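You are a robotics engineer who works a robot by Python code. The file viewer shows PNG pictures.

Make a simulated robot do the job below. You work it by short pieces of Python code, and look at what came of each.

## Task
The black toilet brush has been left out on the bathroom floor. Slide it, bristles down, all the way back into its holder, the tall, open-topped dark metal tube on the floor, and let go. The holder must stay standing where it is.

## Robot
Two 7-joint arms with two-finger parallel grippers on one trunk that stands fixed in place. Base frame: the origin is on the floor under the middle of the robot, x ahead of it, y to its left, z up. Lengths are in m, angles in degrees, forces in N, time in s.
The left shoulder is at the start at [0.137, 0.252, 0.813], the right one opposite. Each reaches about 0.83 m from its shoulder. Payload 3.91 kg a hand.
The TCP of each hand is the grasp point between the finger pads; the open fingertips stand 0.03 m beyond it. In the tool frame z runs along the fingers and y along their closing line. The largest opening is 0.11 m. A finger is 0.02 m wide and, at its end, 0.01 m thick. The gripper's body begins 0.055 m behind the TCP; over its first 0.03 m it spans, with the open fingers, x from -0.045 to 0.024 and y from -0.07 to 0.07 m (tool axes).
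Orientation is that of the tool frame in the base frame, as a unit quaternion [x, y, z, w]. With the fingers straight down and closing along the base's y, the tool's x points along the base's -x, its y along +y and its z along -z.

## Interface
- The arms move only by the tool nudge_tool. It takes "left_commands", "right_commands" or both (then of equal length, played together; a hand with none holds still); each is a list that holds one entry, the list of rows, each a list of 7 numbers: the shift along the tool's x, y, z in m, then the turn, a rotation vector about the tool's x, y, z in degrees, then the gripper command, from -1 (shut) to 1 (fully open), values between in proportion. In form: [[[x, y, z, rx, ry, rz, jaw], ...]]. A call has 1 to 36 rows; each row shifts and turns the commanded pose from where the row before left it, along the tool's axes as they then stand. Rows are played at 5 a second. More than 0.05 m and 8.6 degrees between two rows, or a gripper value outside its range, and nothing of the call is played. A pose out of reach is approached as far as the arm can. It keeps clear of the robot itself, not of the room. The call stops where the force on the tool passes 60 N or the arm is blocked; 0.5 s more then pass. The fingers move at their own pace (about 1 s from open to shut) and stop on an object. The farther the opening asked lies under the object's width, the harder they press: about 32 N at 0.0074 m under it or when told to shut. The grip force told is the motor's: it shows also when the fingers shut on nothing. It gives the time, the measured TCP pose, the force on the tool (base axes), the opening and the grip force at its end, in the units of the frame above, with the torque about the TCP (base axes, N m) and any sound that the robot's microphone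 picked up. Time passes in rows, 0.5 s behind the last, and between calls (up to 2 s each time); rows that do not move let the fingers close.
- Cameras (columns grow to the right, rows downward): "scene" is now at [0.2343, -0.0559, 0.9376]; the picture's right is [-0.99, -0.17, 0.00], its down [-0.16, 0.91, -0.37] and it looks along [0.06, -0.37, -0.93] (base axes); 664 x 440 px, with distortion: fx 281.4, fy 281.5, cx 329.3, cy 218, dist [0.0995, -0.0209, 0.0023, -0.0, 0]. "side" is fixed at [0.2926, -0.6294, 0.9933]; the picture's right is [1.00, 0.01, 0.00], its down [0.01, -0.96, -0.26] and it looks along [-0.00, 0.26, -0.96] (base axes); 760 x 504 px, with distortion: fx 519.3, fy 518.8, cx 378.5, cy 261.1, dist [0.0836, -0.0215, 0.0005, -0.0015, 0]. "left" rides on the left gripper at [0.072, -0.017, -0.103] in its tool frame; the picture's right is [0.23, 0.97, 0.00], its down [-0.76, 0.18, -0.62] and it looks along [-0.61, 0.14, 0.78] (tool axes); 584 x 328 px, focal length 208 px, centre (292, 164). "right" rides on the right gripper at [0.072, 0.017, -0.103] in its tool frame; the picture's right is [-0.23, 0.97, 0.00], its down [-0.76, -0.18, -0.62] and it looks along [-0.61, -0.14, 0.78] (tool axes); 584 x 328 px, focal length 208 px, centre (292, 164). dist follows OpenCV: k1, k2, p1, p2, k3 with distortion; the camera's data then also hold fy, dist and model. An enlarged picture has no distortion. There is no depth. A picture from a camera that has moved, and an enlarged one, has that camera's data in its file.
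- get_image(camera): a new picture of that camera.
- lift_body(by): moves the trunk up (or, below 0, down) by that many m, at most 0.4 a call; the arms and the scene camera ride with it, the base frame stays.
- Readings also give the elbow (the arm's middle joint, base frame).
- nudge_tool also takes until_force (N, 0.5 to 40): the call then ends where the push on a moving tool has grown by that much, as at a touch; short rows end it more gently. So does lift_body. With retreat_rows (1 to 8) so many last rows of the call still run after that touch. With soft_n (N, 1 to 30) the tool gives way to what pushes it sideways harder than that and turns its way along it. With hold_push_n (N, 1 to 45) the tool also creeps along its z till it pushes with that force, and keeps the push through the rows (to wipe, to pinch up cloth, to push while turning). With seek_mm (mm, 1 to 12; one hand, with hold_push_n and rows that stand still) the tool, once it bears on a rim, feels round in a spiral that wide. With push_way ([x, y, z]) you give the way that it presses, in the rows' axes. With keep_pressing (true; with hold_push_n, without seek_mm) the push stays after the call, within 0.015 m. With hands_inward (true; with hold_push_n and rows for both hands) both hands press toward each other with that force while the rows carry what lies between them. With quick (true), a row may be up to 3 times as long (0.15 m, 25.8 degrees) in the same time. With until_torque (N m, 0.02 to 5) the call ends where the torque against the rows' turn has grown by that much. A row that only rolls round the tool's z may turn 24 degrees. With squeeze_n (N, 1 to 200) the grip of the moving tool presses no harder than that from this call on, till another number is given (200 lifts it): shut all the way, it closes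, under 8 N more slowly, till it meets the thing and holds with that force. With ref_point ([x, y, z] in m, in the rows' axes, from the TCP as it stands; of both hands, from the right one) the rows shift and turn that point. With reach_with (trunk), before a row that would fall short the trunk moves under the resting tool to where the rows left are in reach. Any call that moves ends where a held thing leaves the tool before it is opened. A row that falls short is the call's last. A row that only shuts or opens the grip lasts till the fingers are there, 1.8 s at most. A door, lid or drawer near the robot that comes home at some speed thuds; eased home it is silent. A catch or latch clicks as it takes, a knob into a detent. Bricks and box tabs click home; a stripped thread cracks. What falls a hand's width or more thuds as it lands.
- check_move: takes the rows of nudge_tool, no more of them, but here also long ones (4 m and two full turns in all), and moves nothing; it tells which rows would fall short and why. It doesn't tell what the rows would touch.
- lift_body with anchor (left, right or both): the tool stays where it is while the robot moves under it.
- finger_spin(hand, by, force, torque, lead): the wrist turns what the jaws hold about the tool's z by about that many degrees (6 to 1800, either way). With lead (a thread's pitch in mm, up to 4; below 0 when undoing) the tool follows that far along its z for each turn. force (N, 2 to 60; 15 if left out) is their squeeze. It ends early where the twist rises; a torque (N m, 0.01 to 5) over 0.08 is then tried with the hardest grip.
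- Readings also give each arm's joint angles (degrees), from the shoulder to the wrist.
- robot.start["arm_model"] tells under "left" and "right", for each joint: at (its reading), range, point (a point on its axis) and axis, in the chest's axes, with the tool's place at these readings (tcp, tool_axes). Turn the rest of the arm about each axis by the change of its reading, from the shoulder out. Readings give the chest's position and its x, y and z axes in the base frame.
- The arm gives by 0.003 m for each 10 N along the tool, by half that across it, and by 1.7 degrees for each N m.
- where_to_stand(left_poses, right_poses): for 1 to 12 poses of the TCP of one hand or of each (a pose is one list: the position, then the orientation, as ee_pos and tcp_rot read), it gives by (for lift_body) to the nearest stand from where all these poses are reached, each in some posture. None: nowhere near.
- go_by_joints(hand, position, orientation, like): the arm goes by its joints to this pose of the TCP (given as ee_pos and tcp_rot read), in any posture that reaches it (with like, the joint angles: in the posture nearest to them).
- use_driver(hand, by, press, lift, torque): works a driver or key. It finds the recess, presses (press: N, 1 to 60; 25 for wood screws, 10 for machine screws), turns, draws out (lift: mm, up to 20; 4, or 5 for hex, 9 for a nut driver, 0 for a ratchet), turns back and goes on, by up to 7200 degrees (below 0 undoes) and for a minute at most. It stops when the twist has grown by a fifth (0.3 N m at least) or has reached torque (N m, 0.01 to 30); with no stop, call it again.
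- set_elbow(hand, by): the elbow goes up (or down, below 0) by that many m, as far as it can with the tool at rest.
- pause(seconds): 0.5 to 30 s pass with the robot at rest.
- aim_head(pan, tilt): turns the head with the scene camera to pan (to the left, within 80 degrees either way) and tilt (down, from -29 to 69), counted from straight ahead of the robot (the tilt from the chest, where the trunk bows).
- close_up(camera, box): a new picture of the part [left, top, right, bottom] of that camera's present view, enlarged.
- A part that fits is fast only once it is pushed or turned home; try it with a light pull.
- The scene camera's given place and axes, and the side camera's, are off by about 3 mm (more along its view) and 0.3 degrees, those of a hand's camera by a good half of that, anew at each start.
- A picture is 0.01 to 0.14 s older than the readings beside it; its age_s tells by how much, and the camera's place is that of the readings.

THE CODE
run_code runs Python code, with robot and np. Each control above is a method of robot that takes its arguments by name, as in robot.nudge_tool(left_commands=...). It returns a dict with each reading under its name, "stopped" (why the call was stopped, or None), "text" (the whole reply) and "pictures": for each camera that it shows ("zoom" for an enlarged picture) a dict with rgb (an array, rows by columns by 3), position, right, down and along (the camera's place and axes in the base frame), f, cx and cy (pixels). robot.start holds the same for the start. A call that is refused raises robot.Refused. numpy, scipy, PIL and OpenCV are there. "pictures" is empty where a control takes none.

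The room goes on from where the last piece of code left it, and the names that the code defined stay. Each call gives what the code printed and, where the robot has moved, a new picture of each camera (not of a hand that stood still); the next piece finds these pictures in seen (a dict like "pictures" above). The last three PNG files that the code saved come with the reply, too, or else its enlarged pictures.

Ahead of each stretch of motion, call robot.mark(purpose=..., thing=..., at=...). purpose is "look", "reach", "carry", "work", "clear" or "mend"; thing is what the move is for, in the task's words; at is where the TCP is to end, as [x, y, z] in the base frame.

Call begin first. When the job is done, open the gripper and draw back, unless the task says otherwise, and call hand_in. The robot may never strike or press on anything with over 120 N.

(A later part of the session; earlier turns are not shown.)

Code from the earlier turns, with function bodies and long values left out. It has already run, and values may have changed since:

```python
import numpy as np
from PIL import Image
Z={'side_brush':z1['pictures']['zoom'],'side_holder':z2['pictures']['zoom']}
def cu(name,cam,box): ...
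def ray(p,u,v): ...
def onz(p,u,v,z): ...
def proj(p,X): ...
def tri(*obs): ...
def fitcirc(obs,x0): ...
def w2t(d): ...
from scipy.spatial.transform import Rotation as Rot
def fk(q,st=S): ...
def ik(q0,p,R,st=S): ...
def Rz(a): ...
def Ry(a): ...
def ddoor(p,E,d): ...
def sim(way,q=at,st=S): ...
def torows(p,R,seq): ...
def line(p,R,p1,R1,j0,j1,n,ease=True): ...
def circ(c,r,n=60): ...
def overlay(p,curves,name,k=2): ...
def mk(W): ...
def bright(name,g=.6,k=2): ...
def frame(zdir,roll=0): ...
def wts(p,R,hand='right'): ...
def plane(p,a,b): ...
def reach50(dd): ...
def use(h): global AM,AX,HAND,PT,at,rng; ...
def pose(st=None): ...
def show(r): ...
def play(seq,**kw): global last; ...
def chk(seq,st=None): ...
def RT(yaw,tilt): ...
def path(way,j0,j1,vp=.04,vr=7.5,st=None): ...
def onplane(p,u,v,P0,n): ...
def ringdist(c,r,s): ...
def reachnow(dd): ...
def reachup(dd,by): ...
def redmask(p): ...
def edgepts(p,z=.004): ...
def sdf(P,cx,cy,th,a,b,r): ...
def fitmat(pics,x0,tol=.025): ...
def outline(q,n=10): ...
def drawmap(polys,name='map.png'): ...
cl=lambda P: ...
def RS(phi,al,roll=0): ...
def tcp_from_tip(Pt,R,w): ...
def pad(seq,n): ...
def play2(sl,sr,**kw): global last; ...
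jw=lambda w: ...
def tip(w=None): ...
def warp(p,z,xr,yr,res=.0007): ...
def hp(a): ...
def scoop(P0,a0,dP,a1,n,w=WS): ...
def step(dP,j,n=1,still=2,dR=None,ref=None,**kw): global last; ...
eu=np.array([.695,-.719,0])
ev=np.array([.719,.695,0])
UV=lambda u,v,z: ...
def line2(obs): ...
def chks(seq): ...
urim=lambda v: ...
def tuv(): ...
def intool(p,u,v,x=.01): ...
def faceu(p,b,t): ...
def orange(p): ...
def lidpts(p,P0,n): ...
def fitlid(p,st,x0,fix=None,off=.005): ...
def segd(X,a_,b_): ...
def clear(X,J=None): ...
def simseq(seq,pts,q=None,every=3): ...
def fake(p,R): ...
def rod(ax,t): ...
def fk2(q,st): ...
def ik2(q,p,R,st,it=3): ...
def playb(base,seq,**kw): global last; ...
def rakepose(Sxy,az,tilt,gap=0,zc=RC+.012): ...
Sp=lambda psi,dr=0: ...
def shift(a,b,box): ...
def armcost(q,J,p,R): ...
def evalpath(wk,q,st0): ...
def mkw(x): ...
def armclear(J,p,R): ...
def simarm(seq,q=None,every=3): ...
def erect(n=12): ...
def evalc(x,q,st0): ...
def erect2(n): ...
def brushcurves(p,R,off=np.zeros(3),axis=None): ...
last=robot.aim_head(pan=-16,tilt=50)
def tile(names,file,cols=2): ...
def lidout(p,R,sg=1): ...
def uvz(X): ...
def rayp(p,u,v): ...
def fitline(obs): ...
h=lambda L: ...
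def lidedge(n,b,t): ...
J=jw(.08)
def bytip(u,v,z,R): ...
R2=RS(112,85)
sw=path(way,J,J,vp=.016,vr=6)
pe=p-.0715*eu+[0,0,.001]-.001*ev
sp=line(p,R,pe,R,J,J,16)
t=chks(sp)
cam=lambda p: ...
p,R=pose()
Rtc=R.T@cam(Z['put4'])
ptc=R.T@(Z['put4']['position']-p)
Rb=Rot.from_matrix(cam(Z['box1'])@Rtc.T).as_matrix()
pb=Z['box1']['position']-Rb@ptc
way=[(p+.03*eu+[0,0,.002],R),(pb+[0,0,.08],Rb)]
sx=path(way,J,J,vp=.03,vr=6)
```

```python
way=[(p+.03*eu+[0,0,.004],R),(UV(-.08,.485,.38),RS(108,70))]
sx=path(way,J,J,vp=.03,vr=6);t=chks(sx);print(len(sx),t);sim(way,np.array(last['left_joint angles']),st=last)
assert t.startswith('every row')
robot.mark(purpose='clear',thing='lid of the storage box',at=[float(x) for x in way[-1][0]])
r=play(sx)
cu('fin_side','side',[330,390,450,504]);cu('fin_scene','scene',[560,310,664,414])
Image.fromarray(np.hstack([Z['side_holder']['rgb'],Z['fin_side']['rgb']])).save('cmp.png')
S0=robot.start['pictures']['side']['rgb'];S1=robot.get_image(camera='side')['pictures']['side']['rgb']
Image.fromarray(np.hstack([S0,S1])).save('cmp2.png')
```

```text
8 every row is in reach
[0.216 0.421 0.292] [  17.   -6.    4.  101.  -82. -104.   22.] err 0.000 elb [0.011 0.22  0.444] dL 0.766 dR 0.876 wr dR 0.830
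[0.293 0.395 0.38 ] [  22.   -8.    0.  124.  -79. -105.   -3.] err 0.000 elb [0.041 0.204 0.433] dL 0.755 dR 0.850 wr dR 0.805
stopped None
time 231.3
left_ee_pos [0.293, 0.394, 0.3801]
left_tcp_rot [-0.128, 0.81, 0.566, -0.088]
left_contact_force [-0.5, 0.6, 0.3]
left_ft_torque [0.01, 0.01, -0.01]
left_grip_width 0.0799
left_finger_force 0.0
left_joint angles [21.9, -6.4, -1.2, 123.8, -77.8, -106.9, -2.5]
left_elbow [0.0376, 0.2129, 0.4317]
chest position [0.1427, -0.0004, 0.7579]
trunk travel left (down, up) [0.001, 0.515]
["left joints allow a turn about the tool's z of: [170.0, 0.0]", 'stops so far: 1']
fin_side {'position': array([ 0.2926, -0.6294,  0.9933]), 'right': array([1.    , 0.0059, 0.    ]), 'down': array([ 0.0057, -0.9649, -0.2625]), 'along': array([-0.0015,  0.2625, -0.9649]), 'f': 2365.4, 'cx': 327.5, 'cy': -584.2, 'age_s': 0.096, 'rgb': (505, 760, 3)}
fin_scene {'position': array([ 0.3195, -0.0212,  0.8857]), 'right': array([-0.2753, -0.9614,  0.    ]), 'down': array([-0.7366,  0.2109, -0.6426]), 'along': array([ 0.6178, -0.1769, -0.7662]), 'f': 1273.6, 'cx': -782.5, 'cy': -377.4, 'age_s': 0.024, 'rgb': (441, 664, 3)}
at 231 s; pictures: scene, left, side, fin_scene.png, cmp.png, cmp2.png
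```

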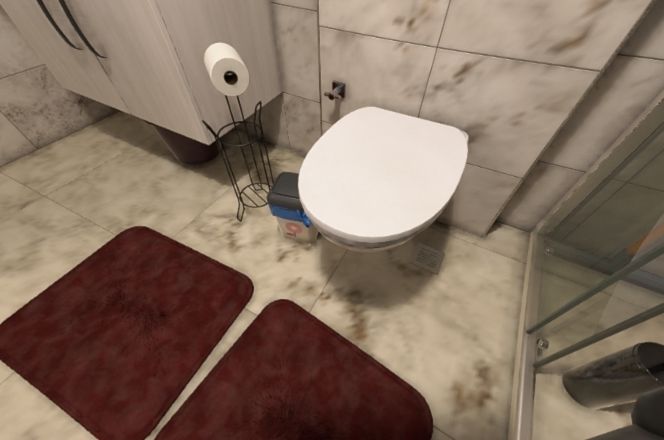

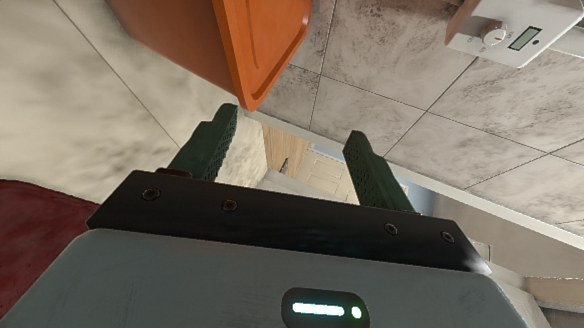

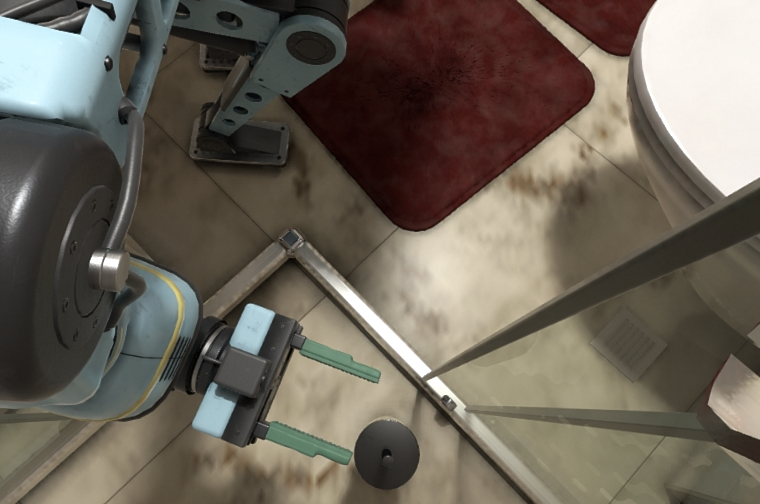

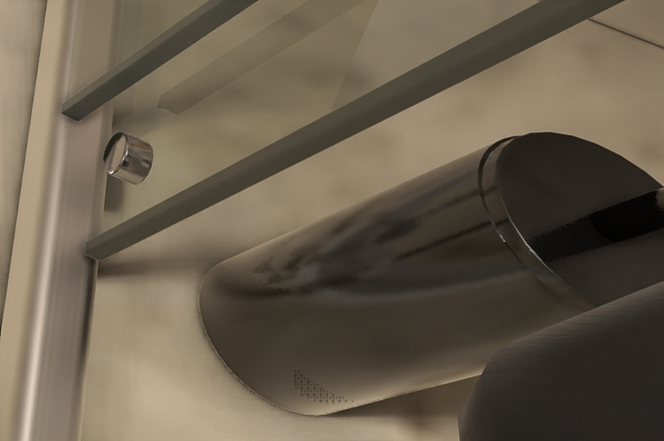

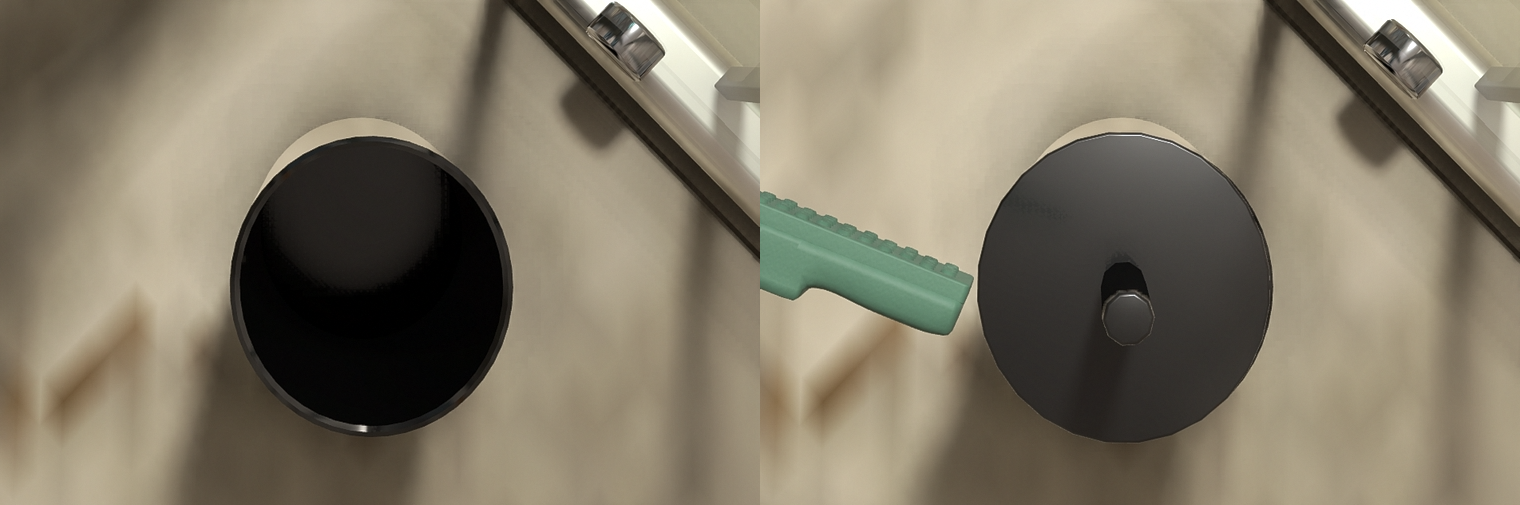

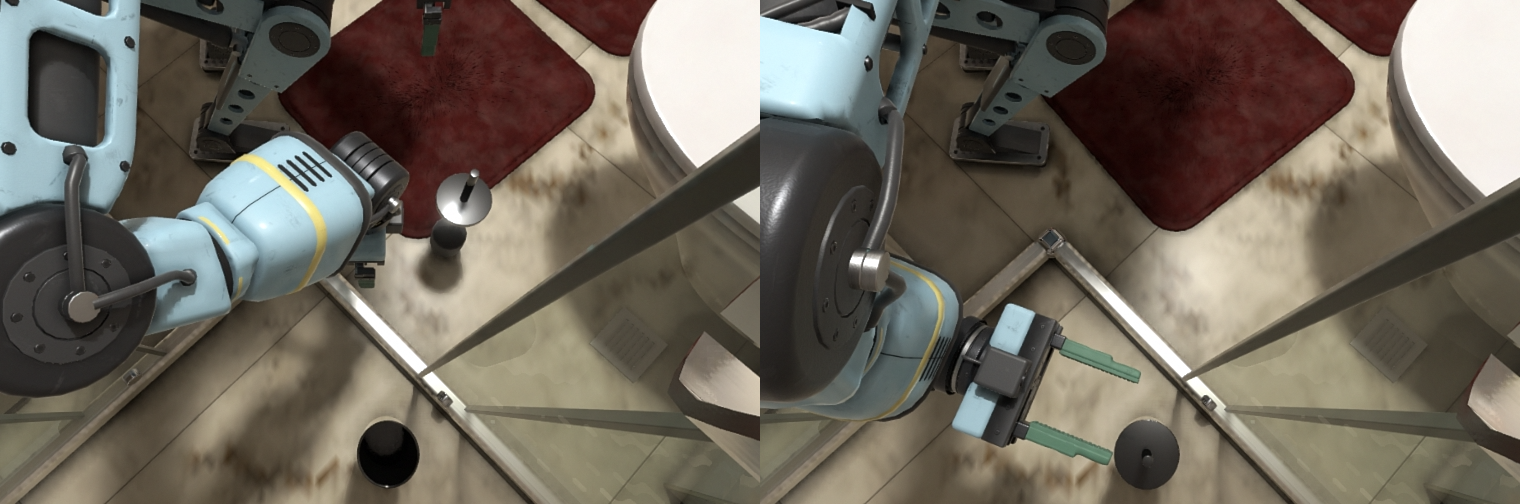

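Request:
hand_in()

```text
Handed in.
```

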